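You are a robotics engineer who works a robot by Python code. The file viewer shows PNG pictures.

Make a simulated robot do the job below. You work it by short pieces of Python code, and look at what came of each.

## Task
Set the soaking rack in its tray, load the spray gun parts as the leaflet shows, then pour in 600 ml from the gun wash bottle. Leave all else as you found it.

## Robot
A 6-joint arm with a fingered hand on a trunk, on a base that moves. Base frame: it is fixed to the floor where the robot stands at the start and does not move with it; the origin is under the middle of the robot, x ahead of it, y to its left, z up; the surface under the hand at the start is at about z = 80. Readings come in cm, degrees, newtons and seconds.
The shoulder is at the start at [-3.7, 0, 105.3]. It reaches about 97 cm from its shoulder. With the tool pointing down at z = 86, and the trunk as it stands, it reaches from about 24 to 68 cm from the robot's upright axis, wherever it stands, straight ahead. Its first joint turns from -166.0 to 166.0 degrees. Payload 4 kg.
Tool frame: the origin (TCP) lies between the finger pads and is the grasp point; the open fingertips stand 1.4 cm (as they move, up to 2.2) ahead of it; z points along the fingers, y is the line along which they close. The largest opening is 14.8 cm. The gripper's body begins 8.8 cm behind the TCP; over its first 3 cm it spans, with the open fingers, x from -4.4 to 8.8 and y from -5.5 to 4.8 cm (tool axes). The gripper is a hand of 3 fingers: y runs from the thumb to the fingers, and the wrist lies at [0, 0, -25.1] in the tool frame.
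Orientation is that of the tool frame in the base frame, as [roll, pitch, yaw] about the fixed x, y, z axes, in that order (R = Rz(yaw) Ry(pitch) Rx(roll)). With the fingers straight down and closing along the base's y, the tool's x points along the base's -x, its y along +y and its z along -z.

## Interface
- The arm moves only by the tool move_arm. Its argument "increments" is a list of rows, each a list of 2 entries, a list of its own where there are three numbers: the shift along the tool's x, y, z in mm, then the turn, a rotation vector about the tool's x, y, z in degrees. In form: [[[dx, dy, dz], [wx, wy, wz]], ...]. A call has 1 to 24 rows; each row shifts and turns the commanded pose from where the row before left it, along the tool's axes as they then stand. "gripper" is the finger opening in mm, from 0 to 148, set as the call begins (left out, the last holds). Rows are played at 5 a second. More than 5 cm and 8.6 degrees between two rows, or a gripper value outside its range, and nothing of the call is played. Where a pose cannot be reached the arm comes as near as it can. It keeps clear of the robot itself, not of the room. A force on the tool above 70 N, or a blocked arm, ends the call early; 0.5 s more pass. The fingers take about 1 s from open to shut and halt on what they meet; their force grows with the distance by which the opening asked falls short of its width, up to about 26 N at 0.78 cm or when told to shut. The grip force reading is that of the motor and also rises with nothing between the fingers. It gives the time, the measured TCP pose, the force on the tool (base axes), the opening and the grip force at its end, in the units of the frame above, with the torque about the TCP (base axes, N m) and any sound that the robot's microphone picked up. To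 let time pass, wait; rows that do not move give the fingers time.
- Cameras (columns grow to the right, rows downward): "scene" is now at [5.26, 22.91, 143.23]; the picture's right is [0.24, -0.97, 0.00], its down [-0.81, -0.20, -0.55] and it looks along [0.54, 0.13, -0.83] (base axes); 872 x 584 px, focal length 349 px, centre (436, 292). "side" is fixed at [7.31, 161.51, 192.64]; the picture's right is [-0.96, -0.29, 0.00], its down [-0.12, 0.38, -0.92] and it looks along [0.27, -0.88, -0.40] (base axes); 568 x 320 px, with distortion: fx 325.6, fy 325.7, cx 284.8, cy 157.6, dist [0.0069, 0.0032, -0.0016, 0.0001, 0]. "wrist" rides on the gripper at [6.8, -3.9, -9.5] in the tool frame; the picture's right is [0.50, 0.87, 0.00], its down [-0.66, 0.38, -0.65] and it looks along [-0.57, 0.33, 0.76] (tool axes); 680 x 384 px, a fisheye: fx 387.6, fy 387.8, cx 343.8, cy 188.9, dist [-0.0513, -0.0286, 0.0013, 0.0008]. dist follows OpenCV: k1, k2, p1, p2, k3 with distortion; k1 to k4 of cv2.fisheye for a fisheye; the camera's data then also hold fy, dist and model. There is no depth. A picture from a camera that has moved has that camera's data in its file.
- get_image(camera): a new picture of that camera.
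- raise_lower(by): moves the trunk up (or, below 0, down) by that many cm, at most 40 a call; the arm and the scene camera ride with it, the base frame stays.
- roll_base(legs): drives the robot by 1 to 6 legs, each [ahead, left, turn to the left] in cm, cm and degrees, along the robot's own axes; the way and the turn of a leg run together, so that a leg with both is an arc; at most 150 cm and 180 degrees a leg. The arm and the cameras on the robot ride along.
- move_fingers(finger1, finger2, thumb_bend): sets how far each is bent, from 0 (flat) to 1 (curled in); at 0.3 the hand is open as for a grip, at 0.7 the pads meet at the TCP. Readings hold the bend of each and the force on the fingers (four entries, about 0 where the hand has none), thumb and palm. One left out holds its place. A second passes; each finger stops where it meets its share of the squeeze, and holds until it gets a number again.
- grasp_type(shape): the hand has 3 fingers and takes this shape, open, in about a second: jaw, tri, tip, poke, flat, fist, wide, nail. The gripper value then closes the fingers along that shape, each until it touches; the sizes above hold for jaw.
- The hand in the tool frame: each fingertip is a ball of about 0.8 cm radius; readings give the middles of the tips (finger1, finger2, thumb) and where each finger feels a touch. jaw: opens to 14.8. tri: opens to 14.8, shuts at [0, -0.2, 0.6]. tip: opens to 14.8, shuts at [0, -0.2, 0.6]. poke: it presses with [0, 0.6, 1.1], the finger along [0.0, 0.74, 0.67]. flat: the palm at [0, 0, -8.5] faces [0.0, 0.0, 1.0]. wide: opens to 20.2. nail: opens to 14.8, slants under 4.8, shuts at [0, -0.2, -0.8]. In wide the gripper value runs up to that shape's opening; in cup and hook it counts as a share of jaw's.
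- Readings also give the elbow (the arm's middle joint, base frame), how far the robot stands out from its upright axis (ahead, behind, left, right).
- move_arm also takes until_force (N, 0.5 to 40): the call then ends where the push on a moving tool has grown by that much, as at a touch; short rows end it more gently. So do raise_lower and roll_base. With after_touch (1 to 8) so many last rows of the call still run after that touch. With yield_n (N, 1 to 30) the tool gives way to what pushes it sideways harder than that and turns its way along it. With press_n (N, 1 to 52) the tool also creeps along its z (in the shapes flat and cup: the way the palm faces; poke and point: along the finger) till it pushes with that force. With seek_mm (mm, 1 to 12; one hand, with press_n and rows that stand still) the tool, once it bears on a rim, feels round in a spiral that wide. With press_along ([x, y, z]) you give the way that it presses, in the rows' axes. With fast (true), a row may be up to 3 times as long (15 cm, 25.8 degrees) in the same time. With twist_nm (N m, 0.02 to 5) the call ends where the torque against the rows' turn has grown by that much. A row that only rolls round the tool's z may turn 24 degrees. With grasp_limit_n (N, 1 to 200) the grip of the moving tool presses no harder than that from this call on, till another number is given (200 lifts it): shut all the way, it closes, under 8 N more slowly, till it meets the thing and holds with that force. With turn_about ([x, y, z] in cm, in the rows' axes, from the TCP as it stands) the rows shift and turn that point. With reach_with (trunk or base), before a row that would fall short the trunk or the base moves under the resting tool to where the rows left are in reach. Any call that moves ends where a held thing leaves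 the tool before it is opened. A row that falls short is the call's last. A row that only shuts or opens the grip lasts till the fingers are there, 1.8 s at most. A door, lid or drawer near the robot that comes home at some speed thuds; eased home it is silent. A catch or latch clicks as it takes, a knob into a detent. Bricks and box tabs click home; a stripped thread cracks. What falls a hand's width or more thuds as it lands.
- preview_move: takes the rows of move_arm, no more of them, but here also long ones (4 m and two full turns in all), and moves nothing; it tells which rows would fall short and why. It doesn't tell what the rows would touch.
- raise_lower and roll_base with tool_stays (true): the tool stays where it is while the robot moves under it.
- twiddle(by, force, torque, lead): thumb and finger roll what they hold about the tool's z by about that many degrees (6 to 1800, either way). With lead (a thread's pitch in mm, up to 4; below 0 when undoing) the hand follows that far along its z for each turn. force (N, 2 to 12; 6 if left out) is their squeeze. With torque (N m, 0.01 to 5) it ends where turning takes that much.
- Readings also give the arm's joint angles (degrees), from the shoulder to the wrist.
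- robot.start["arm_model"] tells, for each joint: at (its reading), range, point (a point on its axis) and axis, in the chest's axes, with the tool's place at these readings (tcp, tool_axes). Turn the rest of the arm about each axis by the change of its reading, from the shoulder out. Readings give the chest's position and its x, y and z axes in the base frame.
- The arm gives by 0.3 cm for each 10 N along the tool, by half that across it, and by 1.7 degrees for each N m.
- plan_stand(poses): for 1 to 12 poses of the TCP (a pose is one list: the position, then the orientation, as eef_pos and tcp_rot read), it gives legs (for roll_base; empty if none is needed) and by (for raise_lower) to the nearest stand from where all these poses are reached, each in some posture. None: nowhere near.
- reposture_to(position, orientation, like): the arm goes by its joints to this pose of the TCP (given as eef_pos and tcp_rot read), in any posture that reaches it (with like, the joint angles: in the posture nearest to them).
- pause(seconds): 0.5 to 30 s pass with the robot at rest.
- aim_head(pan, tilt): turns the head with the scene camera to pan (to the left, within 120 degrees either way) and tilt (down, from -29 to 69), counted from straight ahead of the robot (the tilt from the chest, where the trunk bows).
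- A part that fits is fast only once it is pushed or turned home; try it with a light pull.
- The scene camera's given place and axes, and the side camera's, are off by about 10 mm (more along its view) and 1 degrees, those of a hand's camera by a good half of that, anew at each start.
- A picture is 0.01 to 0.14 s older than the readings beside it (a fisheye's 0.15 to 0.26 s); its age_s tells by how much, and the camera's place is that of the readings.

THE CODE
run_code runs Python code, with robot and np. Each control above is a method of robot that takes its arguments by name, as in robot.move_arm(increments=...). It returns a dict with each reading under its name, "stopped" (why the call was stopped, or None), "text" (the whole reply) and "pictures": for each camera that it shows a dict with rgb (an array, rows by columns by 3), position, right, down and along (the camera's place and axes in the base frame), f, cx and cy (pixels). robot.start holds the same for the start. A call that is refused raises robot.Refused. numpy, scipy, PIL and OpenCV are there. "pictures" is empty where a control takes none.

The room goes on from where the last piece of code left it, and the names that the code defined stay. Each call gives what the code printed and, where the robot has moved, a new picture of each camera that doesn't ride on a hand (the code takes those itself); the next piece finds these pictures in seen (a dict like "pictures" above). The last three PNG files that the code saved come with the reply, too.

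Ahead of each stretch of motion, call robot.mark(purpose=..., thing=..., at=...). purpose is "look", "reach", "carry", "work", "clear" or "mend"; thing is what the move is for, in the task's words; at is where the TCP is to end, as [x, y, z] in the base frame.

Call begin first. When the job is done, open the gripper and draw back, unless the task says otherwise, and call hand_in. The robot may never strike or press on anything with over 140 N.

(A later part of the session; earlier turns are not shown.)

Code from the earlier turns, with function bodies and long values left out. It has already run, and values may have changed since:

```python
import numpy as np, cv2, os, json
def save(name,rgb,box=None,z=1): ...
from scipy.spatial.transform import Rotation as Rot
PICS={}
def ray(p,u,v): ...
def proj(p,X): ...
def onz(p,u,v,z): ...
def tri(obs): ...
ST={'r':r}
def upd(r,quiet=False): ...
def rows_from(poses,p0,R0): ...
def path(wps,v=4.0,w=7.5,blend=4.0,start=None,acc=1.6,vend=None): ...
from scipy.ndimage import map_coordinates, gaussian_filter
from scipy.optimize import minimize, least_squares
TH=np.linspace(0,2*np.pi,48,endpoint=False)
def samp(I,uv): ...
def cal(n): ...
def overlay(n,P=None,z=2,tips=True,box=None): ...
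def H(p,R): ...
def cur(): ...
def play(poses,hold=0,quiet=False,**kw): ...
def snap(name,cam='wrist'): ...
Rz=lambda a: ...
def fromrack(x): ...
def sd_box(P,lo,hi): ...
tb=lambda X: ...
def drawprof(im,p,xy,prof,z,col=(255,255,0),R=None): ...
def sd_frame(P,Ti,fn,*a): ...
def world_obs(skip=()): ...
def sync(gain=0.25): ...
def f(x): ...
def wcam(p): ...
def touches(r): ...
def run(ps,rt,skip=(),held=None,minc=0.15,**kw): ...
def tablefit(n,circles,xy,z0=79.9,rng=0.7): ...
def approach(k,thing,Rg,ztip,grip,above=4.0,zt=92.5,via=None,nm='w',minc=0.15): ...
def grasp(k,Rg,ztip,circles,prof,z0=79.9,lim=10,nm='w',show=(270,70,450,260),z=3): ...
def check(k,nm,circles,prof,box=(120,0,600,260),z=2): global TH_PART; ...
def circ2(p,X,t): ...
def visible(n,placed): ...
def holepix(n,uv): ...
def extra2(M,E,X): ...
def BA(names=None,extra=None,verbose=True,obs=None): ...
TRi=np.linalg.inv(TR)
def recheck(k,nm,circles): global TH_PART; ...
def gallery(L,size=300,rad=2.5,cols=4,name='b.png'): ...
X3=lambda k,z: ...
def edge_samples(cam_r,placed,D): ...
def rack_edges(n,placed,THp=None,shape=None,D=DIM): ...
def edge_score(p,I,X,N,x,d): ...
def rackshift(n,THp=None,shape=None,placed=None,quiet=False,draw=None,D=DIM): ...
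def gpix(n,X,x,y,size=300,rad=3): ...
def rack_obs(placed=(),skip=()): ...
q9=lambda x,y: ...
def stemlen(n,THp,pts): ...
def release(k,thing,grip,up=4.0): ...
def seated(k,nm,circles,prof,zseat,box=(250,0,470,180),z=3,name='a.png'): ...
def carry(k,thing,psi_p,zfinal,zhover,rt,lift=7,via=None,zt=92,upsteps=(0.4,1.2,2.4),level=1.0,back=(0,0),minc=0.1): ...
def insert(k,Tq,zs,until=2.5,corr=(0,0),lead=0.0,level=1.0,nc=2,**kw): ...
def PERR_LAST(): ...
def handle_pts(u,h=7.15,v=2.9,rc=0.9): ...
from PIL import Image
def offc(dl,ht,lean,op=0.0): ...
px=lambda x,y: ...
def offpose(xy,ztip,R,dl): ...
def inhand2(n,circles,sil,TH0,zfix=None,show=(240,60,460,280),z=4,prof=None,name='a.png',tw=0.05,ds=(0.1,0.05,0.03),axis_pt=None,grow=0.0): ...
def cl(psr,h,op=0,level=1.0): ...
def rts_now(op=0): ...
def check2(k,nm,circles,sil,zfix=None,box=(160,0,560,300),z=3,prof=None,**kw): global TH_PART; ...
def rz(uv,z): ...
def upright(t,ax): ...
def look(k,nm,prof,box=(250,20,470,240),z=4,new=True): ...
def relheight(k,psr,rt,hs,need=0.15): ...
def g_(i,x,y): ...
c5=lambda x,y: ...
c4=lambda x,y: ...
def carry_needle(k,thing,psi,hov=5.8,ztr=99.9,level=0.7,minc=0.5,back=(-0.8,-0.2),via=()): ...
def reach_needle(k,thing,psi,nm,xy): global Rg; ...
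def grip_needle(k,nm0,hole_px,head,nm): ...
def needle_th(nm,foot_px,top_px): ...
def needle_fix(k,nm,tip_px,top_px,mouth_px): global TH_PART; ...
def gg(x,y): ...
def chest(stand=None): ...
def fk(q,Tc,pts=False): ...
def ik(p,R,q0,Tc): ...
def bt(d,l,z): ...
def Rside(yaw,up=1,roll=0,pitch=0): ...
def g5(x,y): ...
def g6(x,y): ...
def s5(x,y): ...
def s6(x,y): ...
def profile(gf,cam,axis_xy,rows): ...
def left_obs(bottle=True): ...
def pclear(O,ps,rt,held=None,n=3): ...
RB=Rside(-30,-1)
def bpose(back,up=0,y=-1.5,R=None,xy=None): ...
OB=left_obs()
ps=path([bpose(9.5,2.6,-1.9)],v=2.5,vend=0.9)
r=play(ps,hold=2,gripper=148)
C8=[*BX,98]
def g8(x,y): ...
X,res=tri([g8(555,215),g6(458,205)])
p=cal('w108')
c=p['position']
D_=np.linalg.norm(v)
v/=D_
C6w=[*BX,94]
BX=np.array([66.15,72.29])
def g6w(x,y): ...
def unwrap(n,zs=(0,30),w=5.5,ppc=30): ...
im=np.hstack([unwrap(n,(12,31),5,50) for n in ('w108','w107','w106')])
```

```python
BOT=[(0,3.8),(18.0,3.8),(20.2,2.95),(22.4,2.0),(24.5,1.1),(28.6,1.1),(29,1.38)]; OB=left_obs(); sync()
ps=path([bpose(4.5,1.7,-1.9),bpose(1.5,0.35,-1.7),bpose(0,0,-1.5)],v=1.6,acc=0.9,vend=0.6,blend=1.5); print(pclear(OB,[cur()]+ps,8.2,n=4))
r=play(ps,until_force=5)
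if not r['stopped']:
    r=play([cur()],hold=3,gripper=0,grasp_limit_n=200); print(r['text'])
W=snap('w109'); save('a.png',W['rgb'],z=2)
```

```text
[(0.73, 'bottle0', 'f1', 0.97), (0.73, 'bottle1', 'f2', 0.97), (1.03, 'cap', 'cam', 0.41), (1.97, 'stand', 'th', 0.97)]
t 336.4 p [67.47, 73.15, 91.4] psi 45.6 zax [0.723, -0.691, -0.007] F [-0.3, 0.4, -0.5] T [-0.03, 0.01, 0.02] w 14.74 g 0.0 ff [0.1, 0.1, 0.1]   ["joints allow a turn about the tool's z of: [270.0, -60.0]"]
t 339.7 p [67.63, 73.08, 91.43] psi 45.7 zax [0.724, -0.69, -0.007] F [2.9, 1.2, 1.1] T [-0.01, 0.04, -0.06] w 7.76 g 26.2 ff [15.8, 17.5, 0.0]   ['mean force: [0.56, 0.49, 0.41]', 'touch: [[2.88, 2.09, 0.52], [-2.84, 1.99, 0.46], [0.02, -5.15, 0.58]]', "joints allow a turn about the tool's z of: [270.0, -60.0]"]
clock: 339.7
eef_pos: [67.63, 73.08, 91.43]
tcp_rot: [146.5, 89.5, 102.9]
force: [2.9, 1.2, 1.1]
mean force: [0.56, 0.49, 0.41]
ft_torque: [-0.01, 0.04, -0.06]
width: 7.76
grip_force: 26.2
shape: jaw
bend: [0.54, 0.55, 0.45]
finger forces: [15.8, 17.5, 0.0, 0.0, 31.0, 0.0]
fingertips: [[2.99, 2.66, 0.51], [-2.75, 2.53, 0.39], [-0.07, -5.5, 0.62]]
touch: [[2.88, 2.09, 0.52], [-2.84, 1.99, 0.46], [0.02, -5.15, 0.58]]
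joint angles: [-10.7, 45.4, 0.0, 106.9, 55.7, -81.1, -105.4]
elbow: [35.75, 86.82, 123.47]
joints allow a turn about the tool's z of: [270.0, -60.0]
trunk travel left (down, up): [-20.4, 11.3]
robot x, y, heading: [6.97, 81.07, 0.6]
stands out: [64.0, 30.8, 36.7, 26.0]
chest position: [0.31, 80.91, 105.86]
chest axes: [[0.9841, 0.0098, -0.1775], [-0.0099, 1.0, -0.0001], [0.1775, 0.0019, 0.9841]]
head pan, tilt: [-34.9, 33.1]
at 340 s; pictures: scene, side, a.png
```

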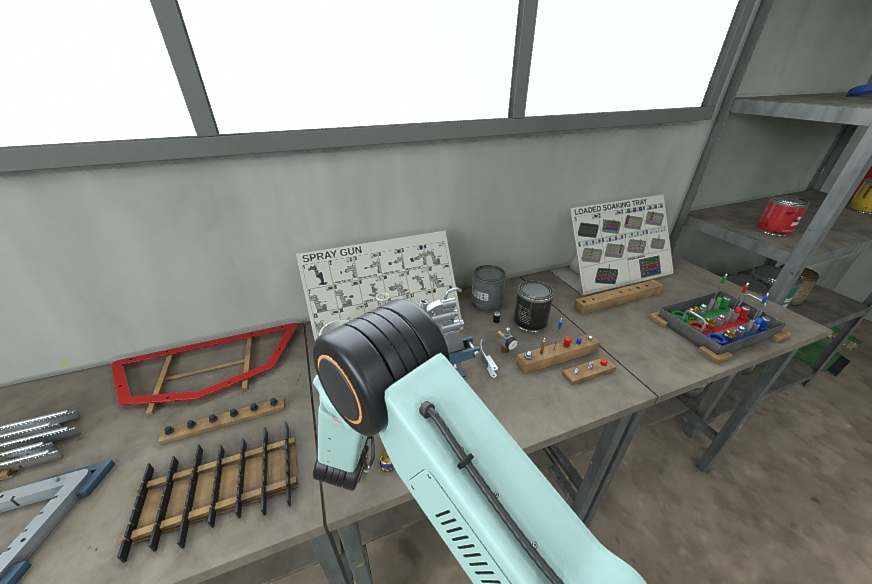

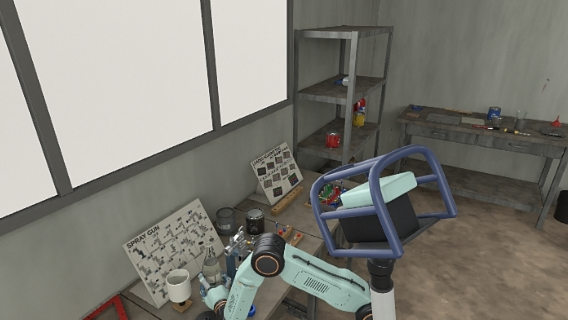

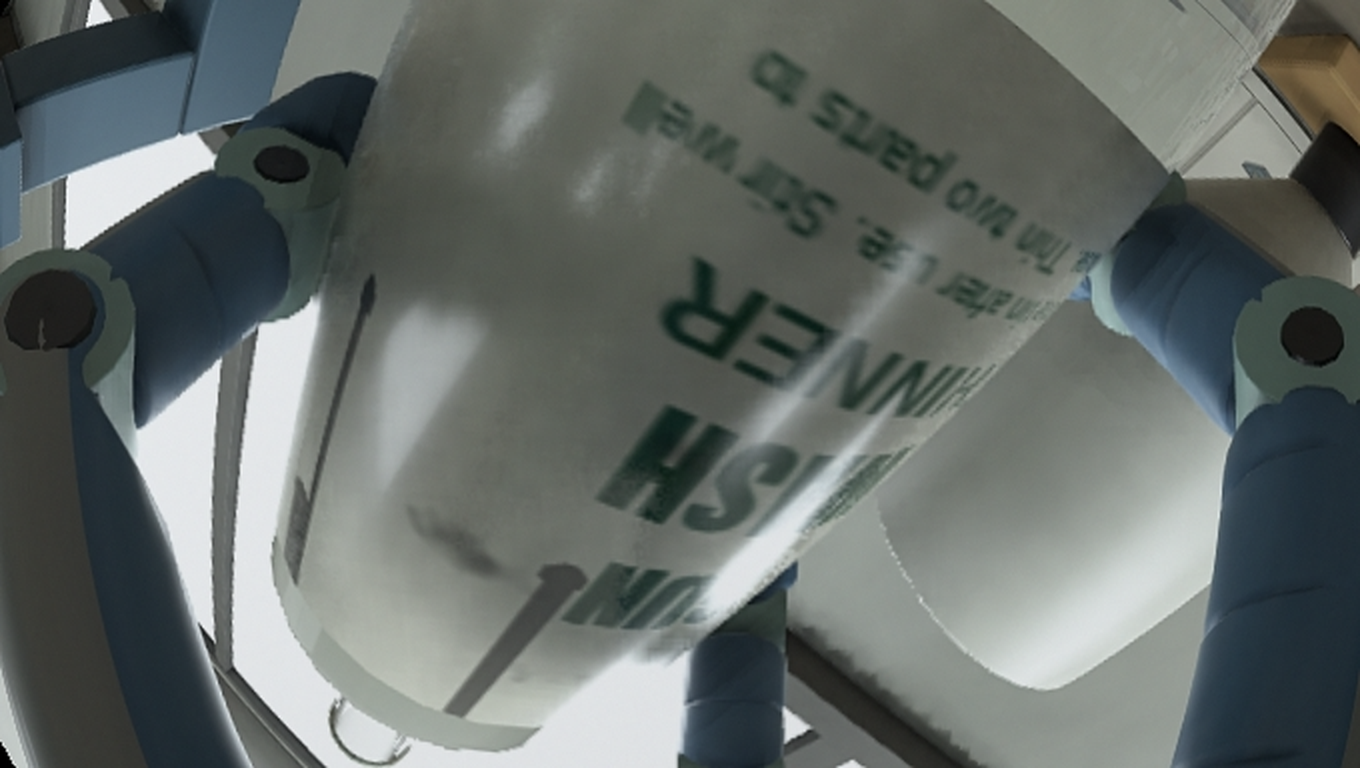

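```python
PG=np.array([67.55,73.12,91.42]); 
Tg=H(PG,RB); TB0=np.linalg.inv(Tg)@H([*BX,79.9],np.eye(3)); print(TB0[:3,3],TB0[:3,2])
def bottle_spheres(TB):
    P=[];Rr=[]
    for z in np.arange(0.5,29,0.8):
        R_=np.interp(z,*zip(*BOT))
        for a in TH[::3]: P.append([(R_-.5)*np.cos(a),(R_-.5)*np.sin(a),z]); Rr.append(.5)
    return np.array(P)@TB[:3,:3].T+TB[:3,3],np.array(Rr)
HB=bottle_spheres(TB0); OL2=left_obs(False)
def hold_at(d,l,zb,yaw):
    R=Rside(yaw,-1); return bt(d,l,zb)-R@TB0[:3,3],R
sync(); p,R=cur(); up=[(p+[0,0,z],RB) for z in (0.25,0.7,1.4,2.3)]
out=path([(p+[0,0,3.9],RB),hold_at(41.5,92,84.6,-30),hold_at(29.5,99,88,-25)],v=3,acc=1.2,blend=[1.2,4],start=up[-1])
print(pclear(OL2,up[-1:]+out,5.5,held=HB,n=5)); print(robot.preview_move(increments=rows_from(up+out,p,R))['text'][:80],len(up+out))
robot.mark(purpose='carry',thing='gun wash bottle',at=bt(34.5,10,96).tolist())
r=play(up,hold=2); print(r['fingertips'],r['finger forces'],r['text'].split('touch')[1][:90]); W=snap('w110')
save('a.png',W['rgb'],z=2)
```

```text
[11.52 -1.57 -0.44] [-1.  0.  0.]
[(1.93, 'gun barrel', 'held', 0.16), (1.95, 'lid knob', 'held', 0.39), (2.23, 'table', 'held', 0.0), (2.68, 'lid', 'held', 0.23), (3.08, 'cap', 'held', 0.61)]
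every row is in reach
fingertips at the last pose, as now bent (base frame): [[5 15
t 341.1 p [67.66, 73.09, 93.75] psi 46.4 zax [0.723, -0.691, 0.001] F [-0.5, 0.4, -10.5] T [0.12, -0.16, -0.05] w 7.82 g 25.7 ff [18.0, 20.9, 0.0]   ['mean force: [0.03, -0.18, -9.36]', 'touch: [[3.31, 1.68, 0.55], [-2.52, 1.86, 0.4], [-0.03, -5.46, 0.52]]', "joints allow a turn about the tool's z of: [280.0, -60.0]"]
[[3.26, 2.01, 0.5], [-2.64, 2.32, 0.45], [0.0, -5.92, 0.55]] [18.0, 20.9, 0.0, 0.0, 38.7, 0.1] : [[3.31, 1.68, 0.55], [-2.52, 1.86, 0.4], [-0.03, -5.46, 0.52]]
joint angles: [-10.8, 42.
at 341 s; pictures: scene, side, a.png
```

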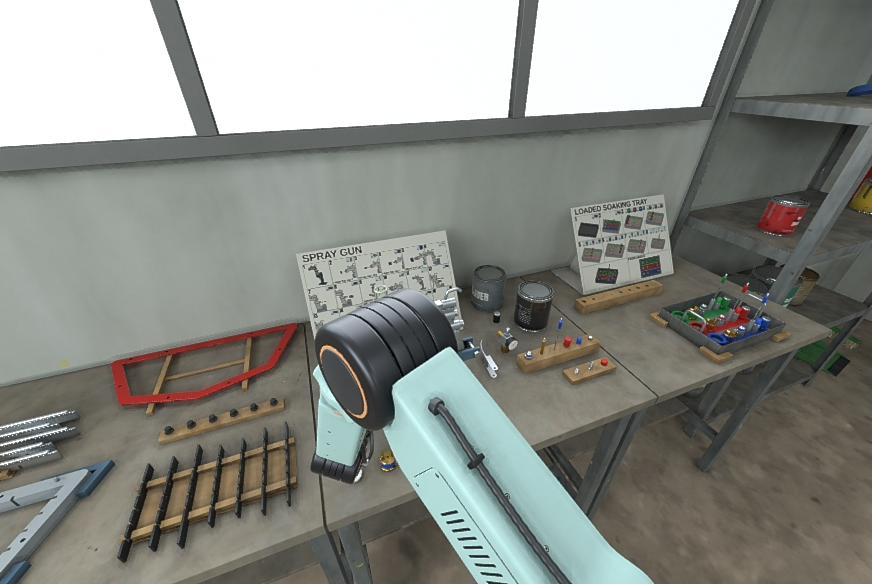

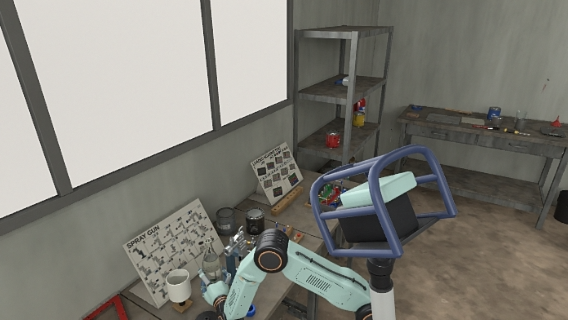

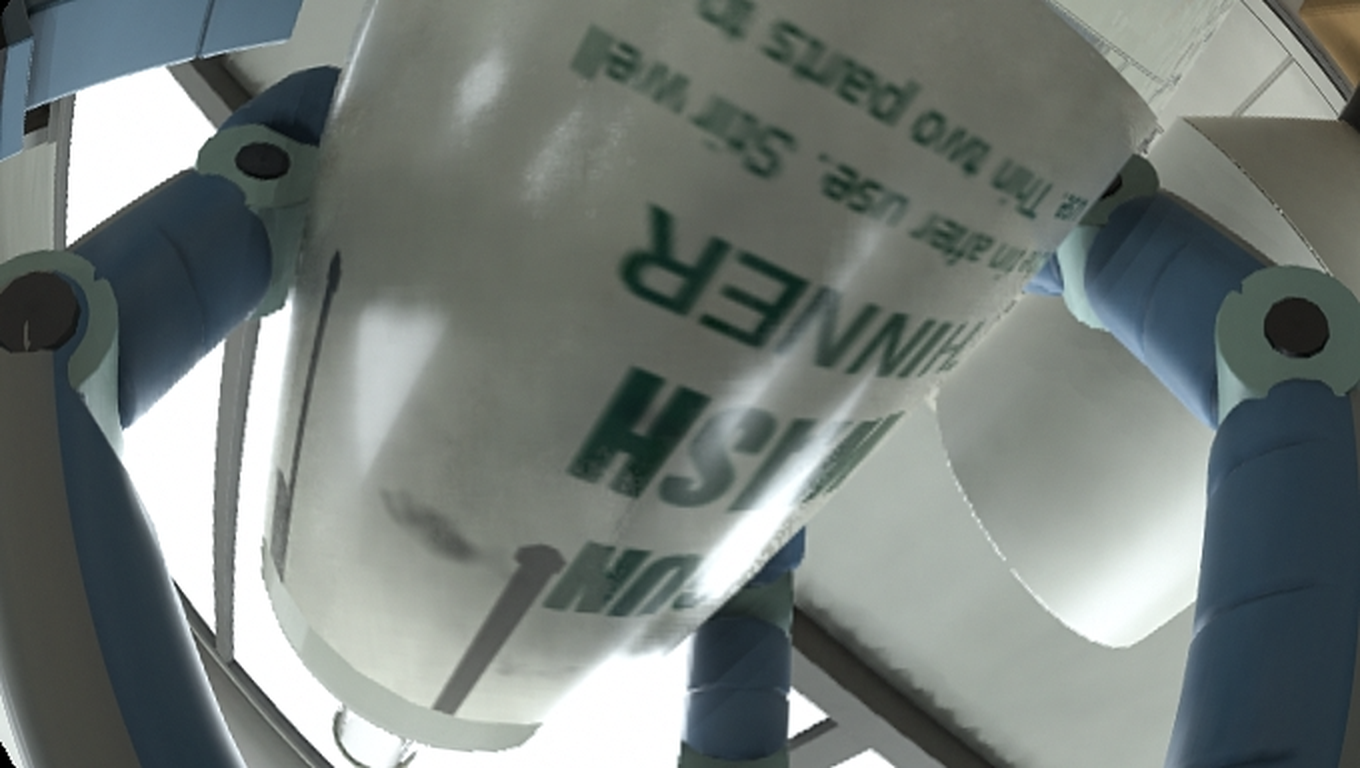

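```python
def bfit(n,TB,lab=None,show='a.png',free_lab=False,z=2,zfix=None):
    """bottle pose in the tool frame from silhouettes, label edges and lip"""
    p=wcam(PICS[n]); I=gaussian_filter(np.sqrt(p['rgb'].astype(float))*16,(0.8,0.8,0)); lab=list(lab or LAB); piv=np.array([0,TB[1,3],TB[2,3]]); piv=TB[:3,3]+TB[:3,2]*11.5
    A_=np.linspace(0,2*np.pi,240,endpoint=False); C_=np.stack([np.cos(A_),np.sin(A_),0*A_],1)
    def un(x): dR=Rot.from_rotvec([0,x[3]*.1,x[4]*.1]).as_matrix(); return piv+dR@(TB[:3,3]-piv)+x[:3],dR@TB[:3,:3]
    def curves(x):
        t,R=un(x); c=R.T@(p['position']-t); D=np.hypot(*c[:2]); a0=np.arctan2(c[1],c[0]); da=np.arccos(RBO/D); out=[]
        for sg in (-1,1): zz=np.linspace(5.5,16,40); out.append(np.stack([RBO*np.cos(a0+sg*da)+0*zz,RBO*np.sin(a0+sg*da)+0*zz,zz],1))
        aa=a0+np.linspace(-.93,.93,50)*da
        for zl in (lab if not free_lab else [lab[0]+x[5],lab[1]+x[6]]): out.append(np.stack([RBO*np.cos(aa),RBO*np.sin(aa),0*aa+zl],1))
        aa=a0+np.linspace(-1.2,1.2,20); out.append(np.stack([1.4*np.cos(aa),1.4*np.sin(aa),0*aa+29],1))
        return [proj(p,t+q@R.T) for q in out]
    def f(x,d):
        tot=0;n_=0
        for q in curves(x):
            tn=np.gradient(q,axis=0); tn/=np.linalg.norm(tn,axis=1)[:,None]+1e-9; nr=tn[:,::-1]*[1,-1]; a=q+nr*d; b=q-nr*d
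            ok=(q[:,0]>4)&(q[:,0]<675)&(q[:,1]>4)&(q[:,1]<379)
            g=np.sqrt(sum((samp(I[...,i],a)-samp(I[...,i],b))**2 for i in range(3))); tot+=(np.sqrt(g)*ok).sum(); n_+=ok.sum()
        return -tot/max(n_,20)+0.05*(x**2).sum()+(30*(un(x)[0][0]-zfix)**2 if zfix else 0)
    N_=7 if free_lab else 5; cands=[]; rng=np.random.default_rng(1)
    for i in range(8):
        x=rng.normal(size=N_)*.25*(i>0)
        for d,st in ((8,.3),(3,.12),(1.3,.04)): o=minimize(f,x,args=(d,),method='Nelder-Mead',options={'initial_simplex':np.vstack([x,x+np.eye(N_)*st]),'xatol':4e-3,'fatol':2e-3}); x=o.x
        cands.append((o.fun,x))
    cands.sort(key=lambda a:a[0]); x=cands[0][1]; t,R=un(x)
    print(n,'base',t,'axis',np.round(R[:,2],3).tolist(),'mid',t+R[:,2]*11.5,'mouth',t+R[:,2]*29,'scores',np.round([-c[0] for c in cands[:4]],2),x[5:]+lab if free_lab else '')
    if show:
        im=np.array(Image.fromarray(p['rgb']).resize((680*z,384*z),Image.LANCZOS))
        for q in np.round((np.vstack(curves(x))+.5)*z-.5).astype(int): cv2.circle(im,tuple(int(a) for a in q),1,(255,0,255),-1)
        Image.fromarray(im).save(show)
    return H(t,R)
RBO=3.82; LAB=[4.9,16.3]
TB9=bfit('w109',TB0,free_lab=True,zfix=11.52,show='b.png')
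```

```text
w109 base [11.53 -1.23 -0.02] axis [-1.0, -0.009, -0.013] mid [ 0.03 -1.33 -0.17] mouth [-17.47  -1.48  -0.39] scores [5.21 5.15 5.15 5.01] [ 4.1  16.76]
at 341 s; pictures: b.png
```

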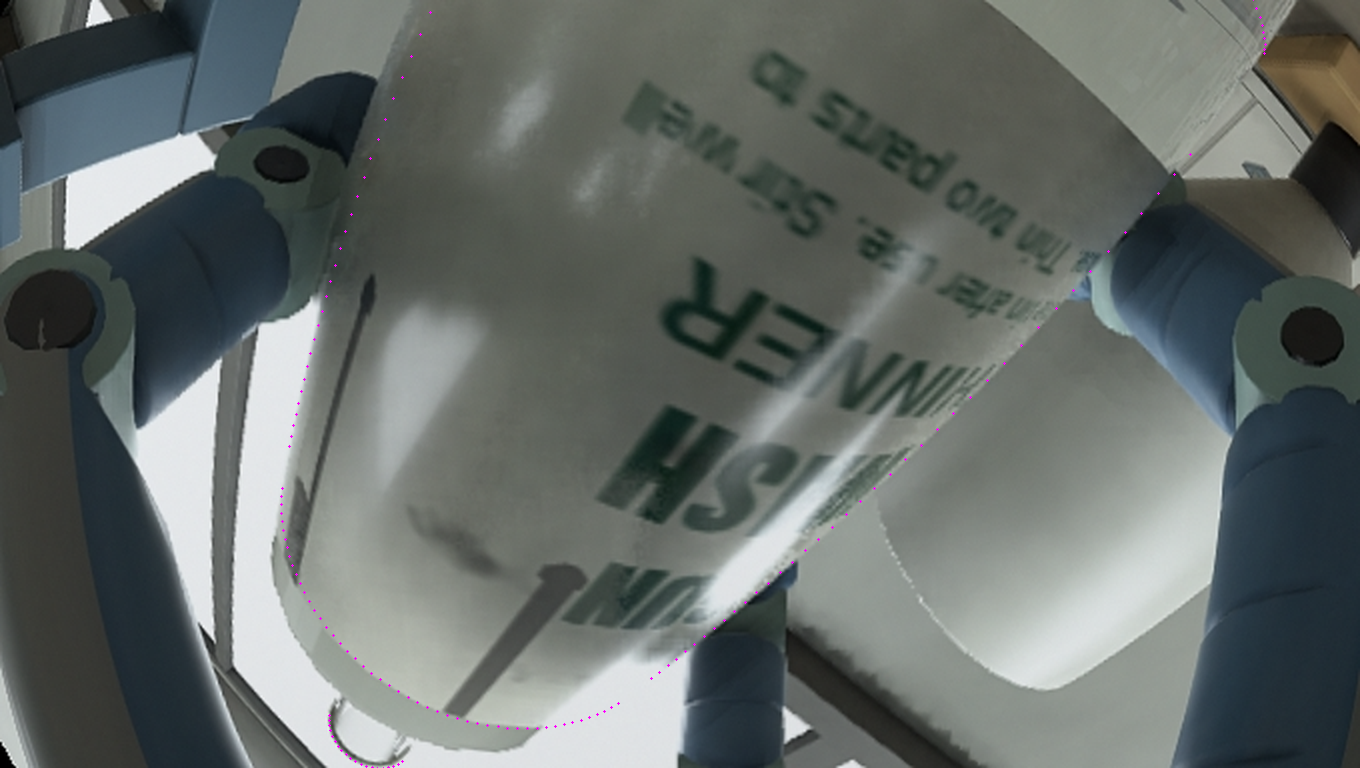

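```python
TB9=bfit('w109',TB0,lab=[5.75,16.5],free_lab=True,zfix=11.52,show='b.png')
```

```text
w109 base [11.54 -1.39 -0.19] axis [-1.0, 0.002, -0.001] mid [ 0.04 -1.37 -0.2 ] mouth [-17.46  -1.33  -0.21] scores [5.57 5.57 5.5  5.3 ] [ 5.82 16.8 ]
at 341 s; pictures: b.png
```

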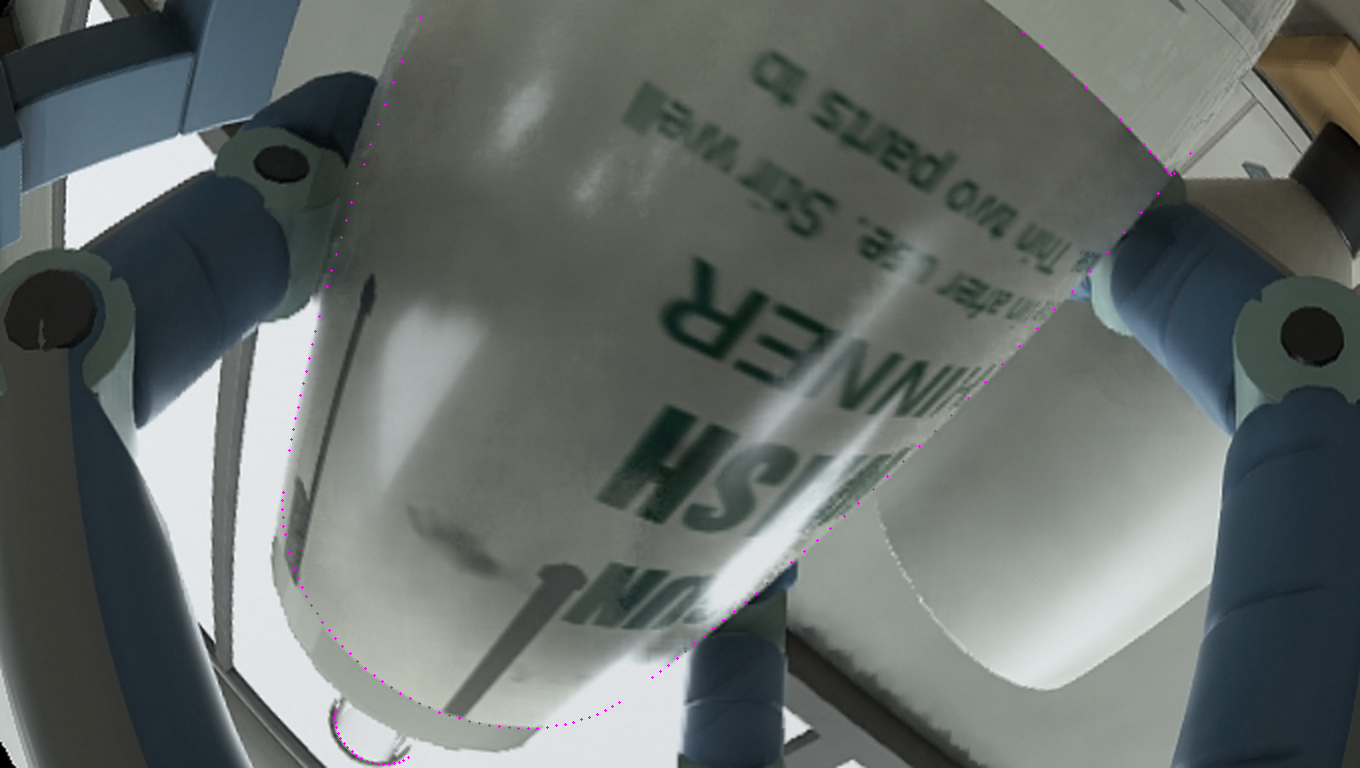

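```python
LAB=[5.82,16.8]; TB=bfit('w110',TB9,show='b.png')
HB=bottle_spheres(TB); print(pclear(OL2,[cur()]+out,5.5,held=HB,n=4))
```

```text
w110 base [11.93 -2.04 -0.34] axis [-0.999, -0.039, 0.001] mid [ 0.43 -2.49 -0.33] mouth [-17.05  -3.17  -0.32] scores [4.33 4.29 4.27 4.07] 
[(1.03, 'gun barrel', 'held', 0.2), (1.7, 'table', 'held', 0.0), (1.82, 'lid knob', 'held', 0.41), (2.41, 'lid', 'held', 0.25)]
at 341 s; pictures: b.png
```

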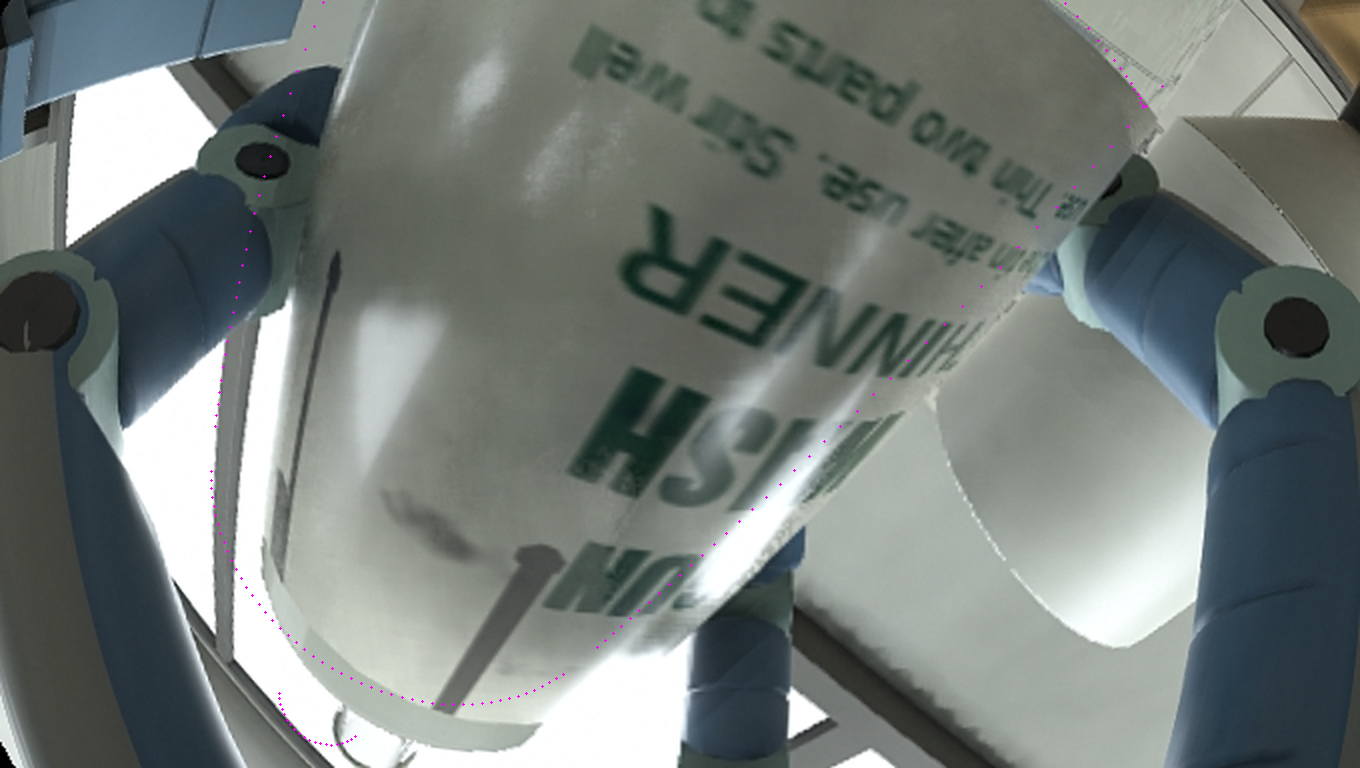

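```python
def hp(n,s):
    g=np.log(PICS[n]['rgb'].astype(float)[...,0]+10); a=gaussian_filter(g,s)-gaussian_filter(g,s*3+4); return np.minimum(a,0.03)
aa,zz=np.meshgrid(np.linspace(0,2*np.pi,360,endpoint=False),np.arange(6.0,16.7,0.07)); LQ=np.stack([RBO*np.cos(aa),RBO*np.sin(aa),zz],-1).reshape(-1,3)
p=wcam(PICS['w109']); Qt=LQ@TB9[:3,:3].T+TB9[:3,3]; nrm=(LQ*[1,1,0]/RBO)@TB9[:3,:3].T; vv=p['position']-Qt; vv/=np.linalg.norm(vv,axis=1)[:,None]; uv=proj(p,Qt)
keep_=((nrm*vv).sum(1)>0.25)&(uv[:,1]>5)&(uv[:,1]<378); LQ=LQ[keep_]; LUV=uv[keep_]; print(len(LQ))
def btrack(n,TB,show='b.png',z=2):
    p=wcam(PICS[n]); piv=TB[:3,3]+TB[:3,2]*11.5
    def un(x): dR=Rot.from_rotvec(x[3:]*.1).as_matrix(); return piv+dR@(TB[:3,3]-piv)+x[:3],dR@TB[:3,:3]
    x=np.zeros(6)
    for s,st in ((7,.3),(3.5,.15),(1.8,.06),(1.0,.03)):
        ref=samp(hp('w109',s),LUV); I=hp(n,s)
        def f(x):
            t,R=un(x); q=proj(p,LQ@R.T+t); ok=(q[:,1]>2)&(q[:,1]<381)&(q[:,0]>2)&(q[:,0]<677)
            return -np.corrcoef(ref[ok],samp(I,q[ok]))[0,1]+0.002*(x**2).sum()
        for rep in range(2): o=minimize(f,x,method='Nelder-Mead',options={'initial_simplex':np.vstack([x,x+np.eye(6)*st]),'xatol':2e-3,'fatol':1e-4}); x=o.x
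    t,R=un(x); print(n,'base',t,'axis',np.round(R[:,2],3).tolist(),'mid',t+R[:,2]*11.5,'mouth',t+R[:,2]*29,'ncc %.2f'%-o.fun)
    if show:
        im=np.array(Image.fromarray(p['rgb']).resize((680*z,384*z),Image.LANCZOS)); drawprof(im,p,t,[(LAB[0],RBO),(LAB[1],RBO),(18.4,RBO),(29,1.4)],z,(255,0,255),R); Image.fromarray(im).save(show)
    return H(t,R)
TB=btrack('w110',TB9)
HB=bottle_spheres(TB); print(pclear(OL2,[cur()]+out,5.5,held=HB,n=4))
```

```text
12571
w110 base [11.73 -2.12 -0.1 ] axis [-0.999, 0.031, -0.013] mid [ 0.24 -1.76 -0.26] mouth [-17.25  -1.22  -0.49] ncc 0.93
[(1.81, 'lid knob', 'held', 0.41), (1.91, 'table', 'held', 0.0), (2.04, 'gun barrel', 'held', 0.16), (2.43, 'lid', 'held', 0.25)]
at 341 s; pictures: b.png
```

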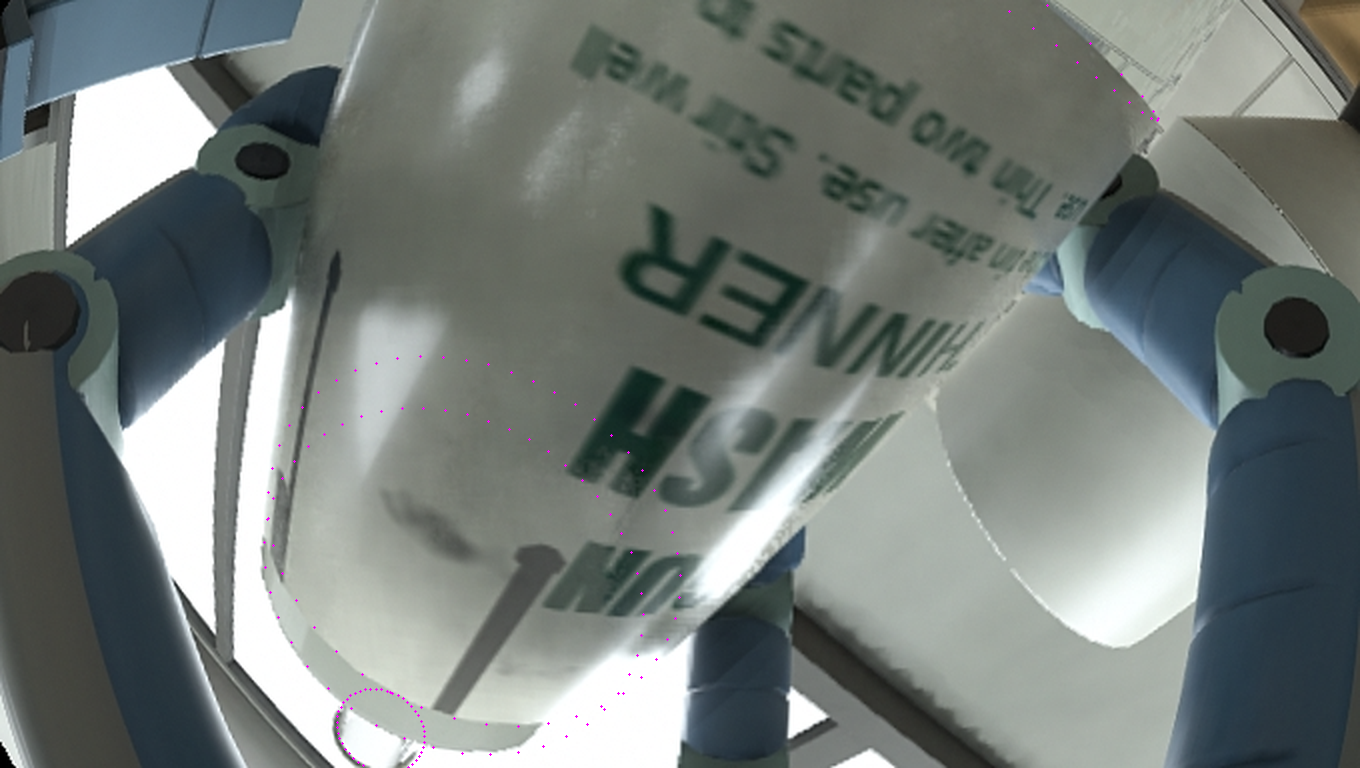

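```python
r=play(out,hold=2); print(r['fingertips'],r['finger forces']); W=snap('w111'); TB=btrack('w111',TB,show=None); HB=bottle_spheres(TB)
LIPXY=fromrack([-5.5,-2.9,0])[:2]; print(tb([*LIPXY,0]))
def liploc(TB): return TB[:3,3]+TB[:3,2]*29+np.array([0,-1.1,0])
def pour_pose(th,zl,yaw=0,xy=None):
    """th: the tool's roll; lip's low point over xy at height zl"""
    R=Rside(yaw,-1,th); xy=LIPXY if xy is None else xy; return np.array([*xy,zl])-R@liploc(TB),R
S_=cal('s106'); x,y,h=ST['r']['robot x, y, heading']; camrel=Rz(-h)@(S_['position']-[x,y,0])
for sd,sl,yaw in ((-17,22,0),(-17,32,0),(-17,40,0),(-17,32,-10),(-13,40,-10),(-22,25,0)):
    st=[*bt(sd,sl,0)[:2],0.6]; Tc_=chest(st); cam=np.array([st[0],st[1],0])+Rz(st[2])@camrel
    q,e=ik(*pour_pose(88,91,yaw),[10,40,0,125,-10,-90,-5],Tc_); T_,P_=fk(q,Tc_,True); A=np.vstack([np.linspace(P_[1],P_[2],15),np.linspace(P_[2],P_[4],15),np.linspace(P_[4],T_[:3,3]-T_[:3,2]*8,8)])
    res=[]
    for tgt in (np.array([*LIPXY,91]),np.array([*LIPXY,81]),T_[:3,3]+T_[:3,:3]@[9,-1.7,0]):
        dd=tgt-cam; L_=np.linalg.norm(dd); dd/=L_; res.append(round(float(np.linalg.norm(np.cross(A-cam,dd),axis=1).min()),1))
    print(sd,sl,yaw,q.round(0),'sight-line gaps (lip, plate, base)',res,'dist',round(np.linalg.norm(np.array([*LIPXY,91])-cam)))
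```

```text
t 343.9 p [53.09, 90.29, 99.61] psi 51.7 zax [0.784, -0.621, 0.001] F [0.1, 0.0, -9.3] T [0.11, -0.19, 0.03] w 7.84 g 26.2 ff [18.5, 21.1, 0.0]   ['mean force: [-0.08, 0.29, -10.06]', 'touch: [[3.22, 1.65, 0.56], [-2.56, 1.74, 0.38], [0.02, -5.51, 0.49]]', "joints allow a turn about the tool's z of: [270.0, -60.0]"]
[[3.26, 2.01, 0.5], [-2.64, 2.32, 0.45], [0.0, -5.92, 0.55]] [18.5, 21.1, 0.0, 0.0, 39.4, 0.0]
w111 base [11.77 -2.22 -0.04] axis [-0.999, 0.033, -0.02] mid [ 0.28 -1.83 -0.27] mouth [-17.21  -1.25  -0.63] ncc 0.81
[34.4 -7.4  0. ]
-17 22 0 [ 32.  40.   0. 135. -18. -94.   2.] sight-line gaps (lip, plate, base) [2.1, 2.5, 11.3] dist 88
-17 32 0 [ 47.  42.   0. 127. -32. -90.   6.] sight-line gaps (lip, plate, base) [4.8, 5.3, 11.7] dist 93
-17 40 0 [ 55.  46.   0. 117. -41. -87.  12.] sight-line gaps (lip, plate, base) [6.4, 4.5, 12.0] dist 98
-17 32 -10 [ 39.  42.   0. 125. -14. -86.   6.] sight-line gaps (lip, plate, base) [1.2, 1.1, 11.1] dist 93
-13 40 -10 [ 52.  44.   0. 123. -27. -88.   8.] sight-line gaps (lip, plate, base) [3.0, 3.5, 11.6] dist 96
-22 25 0 [ 34.  41.   0. 125. -20. -86.   5.] sight-line gaps (lip, plate, base) [2.9, 2.9, 11.3] dist 92
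at 344 s; pictures: scene, side
```

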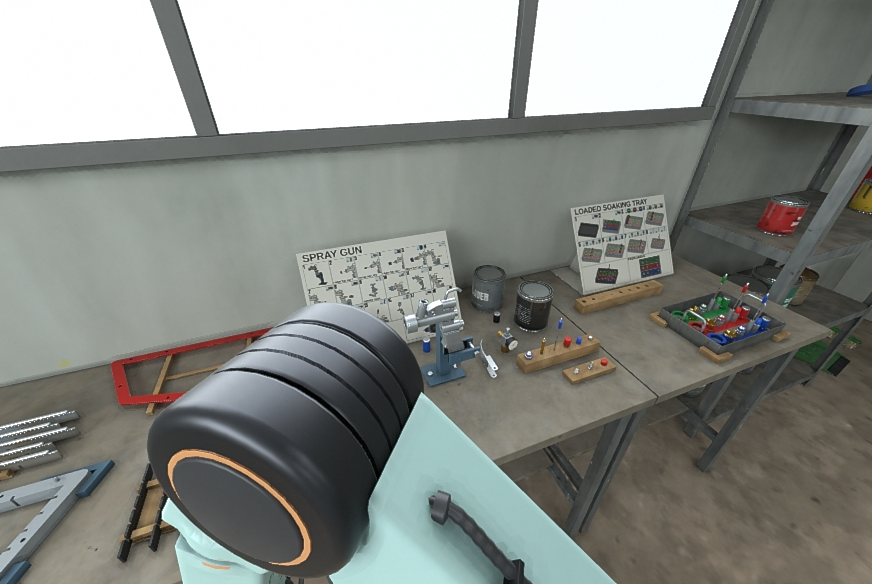

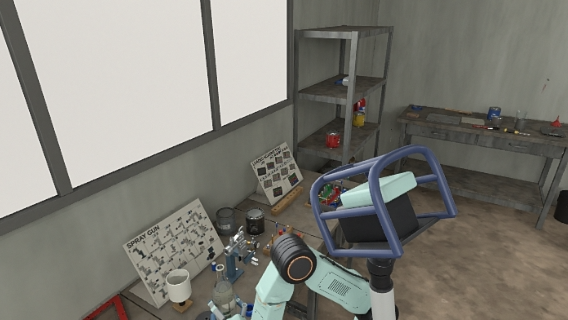

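```python
def evalstand(sd,sl,hd,yaw,th=88,zl=91,q0=None):
    st=[*bt(sd,sl,0)[:2],hd]; Tc_=chest(st); cam=np.array([st[0],st[1],0])+Rz(hd)@camrel
    q,e=ik(*pour_pose(th,zl,yaw),q0 if q0 is not None else [10,40,0,120,-10,-85,-5],Tc_); T_,P_=fk(q,Tc_,True)
    A=np.vstack([np.linspace(P_[1],P_[2],15),np.linspace(P_[2],P_[4],15),np.linspace(P_[4],T_[:3,3]-T_[:3,2]*8,8)]); Ra=np.concatenate([np.linspace(9,9.5,15),np.linspace(9.5,5.5,15),np.linspace(5.5,5.5,8)])
    res=[]
    for tgt in (np.array([*LIPXY,91]),np.array([*LIPXY,81])+[-1,-3,0],T_[:3,3]+T_[:3,:3]@[9,-1.7,0]):
        dd=tgt-cam; dd/=np.linalg.norm(dd); res.append(round(float((np.linalg.norm(np.cross(A-cam,dd),axis=1)-Ra).min()),1))
    return res,q.round(0),e,round(np.linalg.norm(np.array([*LIPXY,91])-cam))
out_=[]
for sd in (-15,-8,0):
  for sl in (30,40,50,60):
    for hd in (0,-25,-50):
      for yaw in (0,12):
        res,q,e,dist=evalstand(sd,sl,hd,yaw)
        if e<0.1 and q[3]<138 and abs(q[5])<105 and min(res)>-1: out_.append((dist,sd,sl,hd,yaw,res,q.tolist()))
for o in sorted(out_)[:22]: print(o)
```

```text
(78, -8, 30, -50, 12, [6.0, 2.9, 6.6], [19.0, 39.0, 0.0, 134.0, -68.0, -94.0, -3.0])
(81, -15, 30, -50, 0, [0.5, -0.1, 6.2], [2.0, 39.0, 0.0, 129.0, -38.0, -88.0, -0.0])
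(81, -15, 30, -50, 12, [4.6, 2.5, 6.6], [11.0, 39.0, 0.0, 126.0, -59.0, -89.0, 3.0])
(82, 0, 40, -50, 0, [5.2, 2.1, 6.7], [30.0, 40.0, 0.0, 131.0, -66.0, -94.0, 1.0])
(82, 0, 40, -50, 12, [6.6, 2.5, 6.6], [37.0, 42.0, 0.0, 123.0, -84.0, -95.0, 5.0])
(83, -8, 30, -25, 12, [4.1, 1.7, 6.7], [41.0, 41.0, 0.0, 135.0, -64.0, -98.0, -2.0])
(85, -8, 40, -50, 0, [3.6, 1.9, 6.6], [19.0, 40.0, 0.0, 124.0, -56.0, -89.0, 5.0])
(85, -8, 40, -50, 12, [5.8, 1.4, 6.6], [27.0, 42.0, 0.0, 118.0, -74.0, -92.0, 10.0])
(86, -15, 30, -25, 12, [2.9, 1.4, 6.6], [33.0, 40.0, 0.0, 127.0, -55.0, -93.0, 4.0])
(87, -15, 40, -50, 0, [2.4, 1.9, 6.5], [12.0, 41.0, 0.0, 116.0, -49.0, -83.0, 9.0])
(87, -15, 40, -50, 12, [5.3, 0.7, 6.7], [19.0, 43.0, 0.0, 111.0, -67.0, -87.0, 14.0])
(87, 0, 40, -25, 0, [2.8, 1.0, 6.7], [52.0, 42.0, 0.0, 133.0, -63.0, -98.0, 1.0])
(87, 0, 40, -25, 12, [5.7, 1.2, 6.5], [59.0, 44.0, 0.0, 126.0, -82.0, -98.0, 4.0])
(90, -8, 40, -25, 0, [1.5, 1.1, 6.6], [41.0, 42.0, 0.0, 126.0, -52.0, -92.0, 6.0])
(90, -8, 40, -25, 12, [4.9, 0.2, 6.6], [49.0, 44.0, 0.0, 120.0, -71.0, -94.0, 9.0])
(90, 0, 50, -50, 0, [5.0, 0.5, 6.6], [35.0, 44.0, 0.0, 113.0, -70.0, -91.0, 14.0])
(90, 0, 50, -50, 12, [5.9, 1.6, 6.3], [40.0, 47.0, 0.0, 104.0, -86.0, -96.0, 19.0])
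(91, -15, 30, 0, 12, [0.3, -0.0, 6.6], [55.0, 43.0, 0.0, 130.0, -52.0, -96.0, 4.0])
(91, 0, 40, 0, 0, [-0.1, -0.5, 6.6], [75.0, 46.0, 0.0, 135.0, -61.0, -100.0, -1.0])
(91, 0, 40, 0, 12, [3.1, 0.1, 6.6], [83.0, 48.0, 0.0, 128.0, -81.0, -100.0, 2.0])
(92, -8, 50, -50, 0, [4.6, 0.1, 6.7], [26.0, 45.0, 0.0, 107.0, -62.0, -85.0, 17.0])
(92, -8, 50, -50, 12, [5.1, 0.3, 6.5], [32.0, 48.0, 0.0, 99.0, -79.0, -91.0, 23.0])
at 344 s; pictures: none, as the robot has not moved
```

```python
INP=[(0.4,3.62),(18.1,3.62),(24.5,0.92),(29,0.92)]
ZI=np.arange(0.425,29,0.05)
def vol(th,yl,prof=INP):
    """liquid in the bottle tilted by th when the surface cuts the mouth plane at yl from the axis (down is negative)"""
    R_=np.interp(ZI,*zip(*prof)); y=yl+(29-ZI)/np.tan(np.radians(th)); u=np.clip(y/R_,-1,1); return float((R_**2*(np.pi-np.arccos(u)+u*np.sqrt(1-u*u))).sum()*0.05)
def volh(h,prof=INP): return float((np.pi*np.interp(ZI,*zip(*prof))**2*(ZI<h)).sum()*0.05)
V0=volh(20.5); print('V0',V0,'full',volh(29),'level for 600 out',np.interp(V0-600,[volh(h) for h in np.arange(1,20,.1)],np.arange(1,20,.1)))
print([(th,round(V0-vol(th,-0.92)),round(V0-vol(th,-0.3))) for th in (66,68,70,72,74,76,78,80,82,84,86,88,90,91,92,93,94,95,96)])
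OW={k:v for k,v in world_obs().items() if k not in('table',)}; OW.update(OL2)
for i,(u,v) in enumerate([(-14.6,-10.4),(-14.6,10.4),(14.4,-10.4)]): OW['stop%d'%i]=(sd_frame,TRi,sd_box,(u-2,v-5,-1),(u+5,v+5,0.8))
for th in (30,45,55,60,65,70,74,78,82,86,90,94):
    for zl in np.arange(88,115,.25):
        P_=pour_pose(th,zl,6); c=pclear(OW,[P_,P_],6.0,held=HB,n=1)[0]
        if c[0]>1.5: print(th,zl,c[:3],tb(P_[0])); break
```

```text
V0 802.4314892414709 full 856.4704224671843 level for 600 out 5.317122821378156
[(66, -49, -52), (68, -47, -52), (70, -42, -51), (72, -32, -49), (74, -17, -43), (76, 4, -30), (78, 35, -11), (80, 81, 19), (82, 150, 68), (84, 237, 143), (86, 331, 231), (88, 427, 326), (90, 523, 424), (91, 568, 472), (92, 612, 519), (93, 654, 565), (94, 692, 609), (95, 725, 650), (96, 752, 687)]
30 110.25 (1.55, 'h-12_2', 'held') [33.9  3.2 96.5]
45 104.25 (1.57, 'table', 'held') [33.6  6.4 93.7]
55 101.0 (1.75, 'table', 'held') [33.4  8.  93.1]
60 99.0 (1.69, 'table', 'held') [33.4  8.6 92.4]
65 96.75 (1.51, 'table', 'held') [33.3  9.1 91.6]
70 95.0 (1.68, 'h-12_2', 'held') [33.3  9.5 91.3]
74 94.0 (1.6, 'h-12_2', 'held') [33.2  9.7 91.5]
78 93.25 (1.65, 'h-12_2', 'held') [33.2  9.8 92. ]
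82 92.5 (1.62, 'h-12_2', 'held') [33.2  9.9 92.4]
86 91.75 (1.55, 'h-12_2', 'held') [33.2  9.9 92.9]
90 91.25 (1.68, 'h-12_2', 'held') [33.2  9.7 93.6]
94 90.5 (1.51, 'h-12_2', 'held') [33.3  9.5 94. ]
at 344 s; pictures: none, as the robot has not moved
```

```python
def legpath(legs,n=12):
    x,y,h=ST['r']['robot x, y, heading']; T0_=H([x,y,0],Rz(h)); rel=np.linalg.inv(T0_)@H(*cur()); T=T0_.copy(); ps=[cur()]
    for a,b,t in legs:
        for i in range(n): T=T@H([0,0,0],Rz(t/n/2))@H([a/n,b/n,0],np.eye(3))@H([0,0,0],Rz(t/n/2)); Q=T@rel; ps.append((Q[:3,3],Q[:3,:3]))
    return ps,T
sync(); legs=[[-9,-28,0],[3.2,-18.6,-45.6]]; ps,T_=legpath(legs); print(tb(T_[:3,3]),tb(ps[-1][0]),pclear(OW,ps,6.0,held=HB,n=4))
print(evalstand(*tb(T_[:3,3])[:2],-45,6))
assert pclear(OW,ps,6.0,held=HB,n=1)[0][0]>2.5
r=upd(robot.roll_base(legs=legs)); print(r['robot x, y, heading'],tb([*r['robot x, y, heading'][:2],0]),r['fingertips'],r['finger forces']); sync(1); print(tb(cur()[0]))
W=snap('w112'); TB=btrack('w112',TB,show=None); HB=bottle_spheres(TB); snap('s112','scene')
```

```text
[-13.7  32.7   0. ] [30.3 16.1 99.4] [(1.54, 'blocks', 'held', 0.7), (2.88, 'gun grip', 'f1', 0.57), (3.35, 'gun barrel', 'f2', 0.57), (3.35, 'gun top', 'f2', 0.57)]
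([3.1, 2.4, 6.5], array([ 15.,  39.,   0., 126., -52., -89.,   3.]), np.float64(9.452373279766446e-14), 83)
Traceback (most recent call last):
  File "code192", line 8, in <module>
    assert pclear(OW,ps,6.0,held=HB,n=1)[0][0]>2.5
           ^^^^^^^^^^^^^^^^^^^^^^^^^^^^^^^^^^^^^^^
AssertionError
at 344 s; pictures: none, as the robot has not moved
```

```python
r=upd(robot.roll_base(legs=legs)); print(r['robot x, y, heading'],tb([*r['robot x, y, heading'][:2],0]),r['fingertips'],r['finger forces'],r['joint angles']); sync(1); print(tb(cur()[0]))
W=snap('w112'); TB=btrack('w112',TB,show=None); HB=bottle_spheres(TB); snap('s112','scene')
```

```text
t 349.2 p [33.74, 9.3, 99.47] psi 7.2 zax [0.122, -0.993, 0.002] F [-0.1, -0.3, -9.4] T [-0.06, -0.2, -0.02] w 7.79 g 25.8 ff [18.6, 20.1, 0.0]   ['touch: [[3.11, 1.61, 0.5], [-2.81, 1.67, 0.29], [-0.02, -5.63, 0.47]]']
[-5.63, 35.64, -43.8] [-13.8  33.3   0. ] [[3.07, 2.06, 0.51], [-2.71, 2.19, 0.44], [0.02, -5.97, 0.5]] [18.6, 20.1, 0.0, 0.0, 38.4, 0.0] [-38.5, 31.1, 0.0, 125.9, 75.8, -92.8, -105.8]
[30.6 17.2 99.5]
w112 base [11.72 -2.11 -0.04] axis [-1.0, 0.018, -0.019] mid [ 0.22 -1.9  -0.26] mouth [-17.27  -1.59  -0.6 ] ncc 0.73
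at 349 s; pictures: scene, side
```

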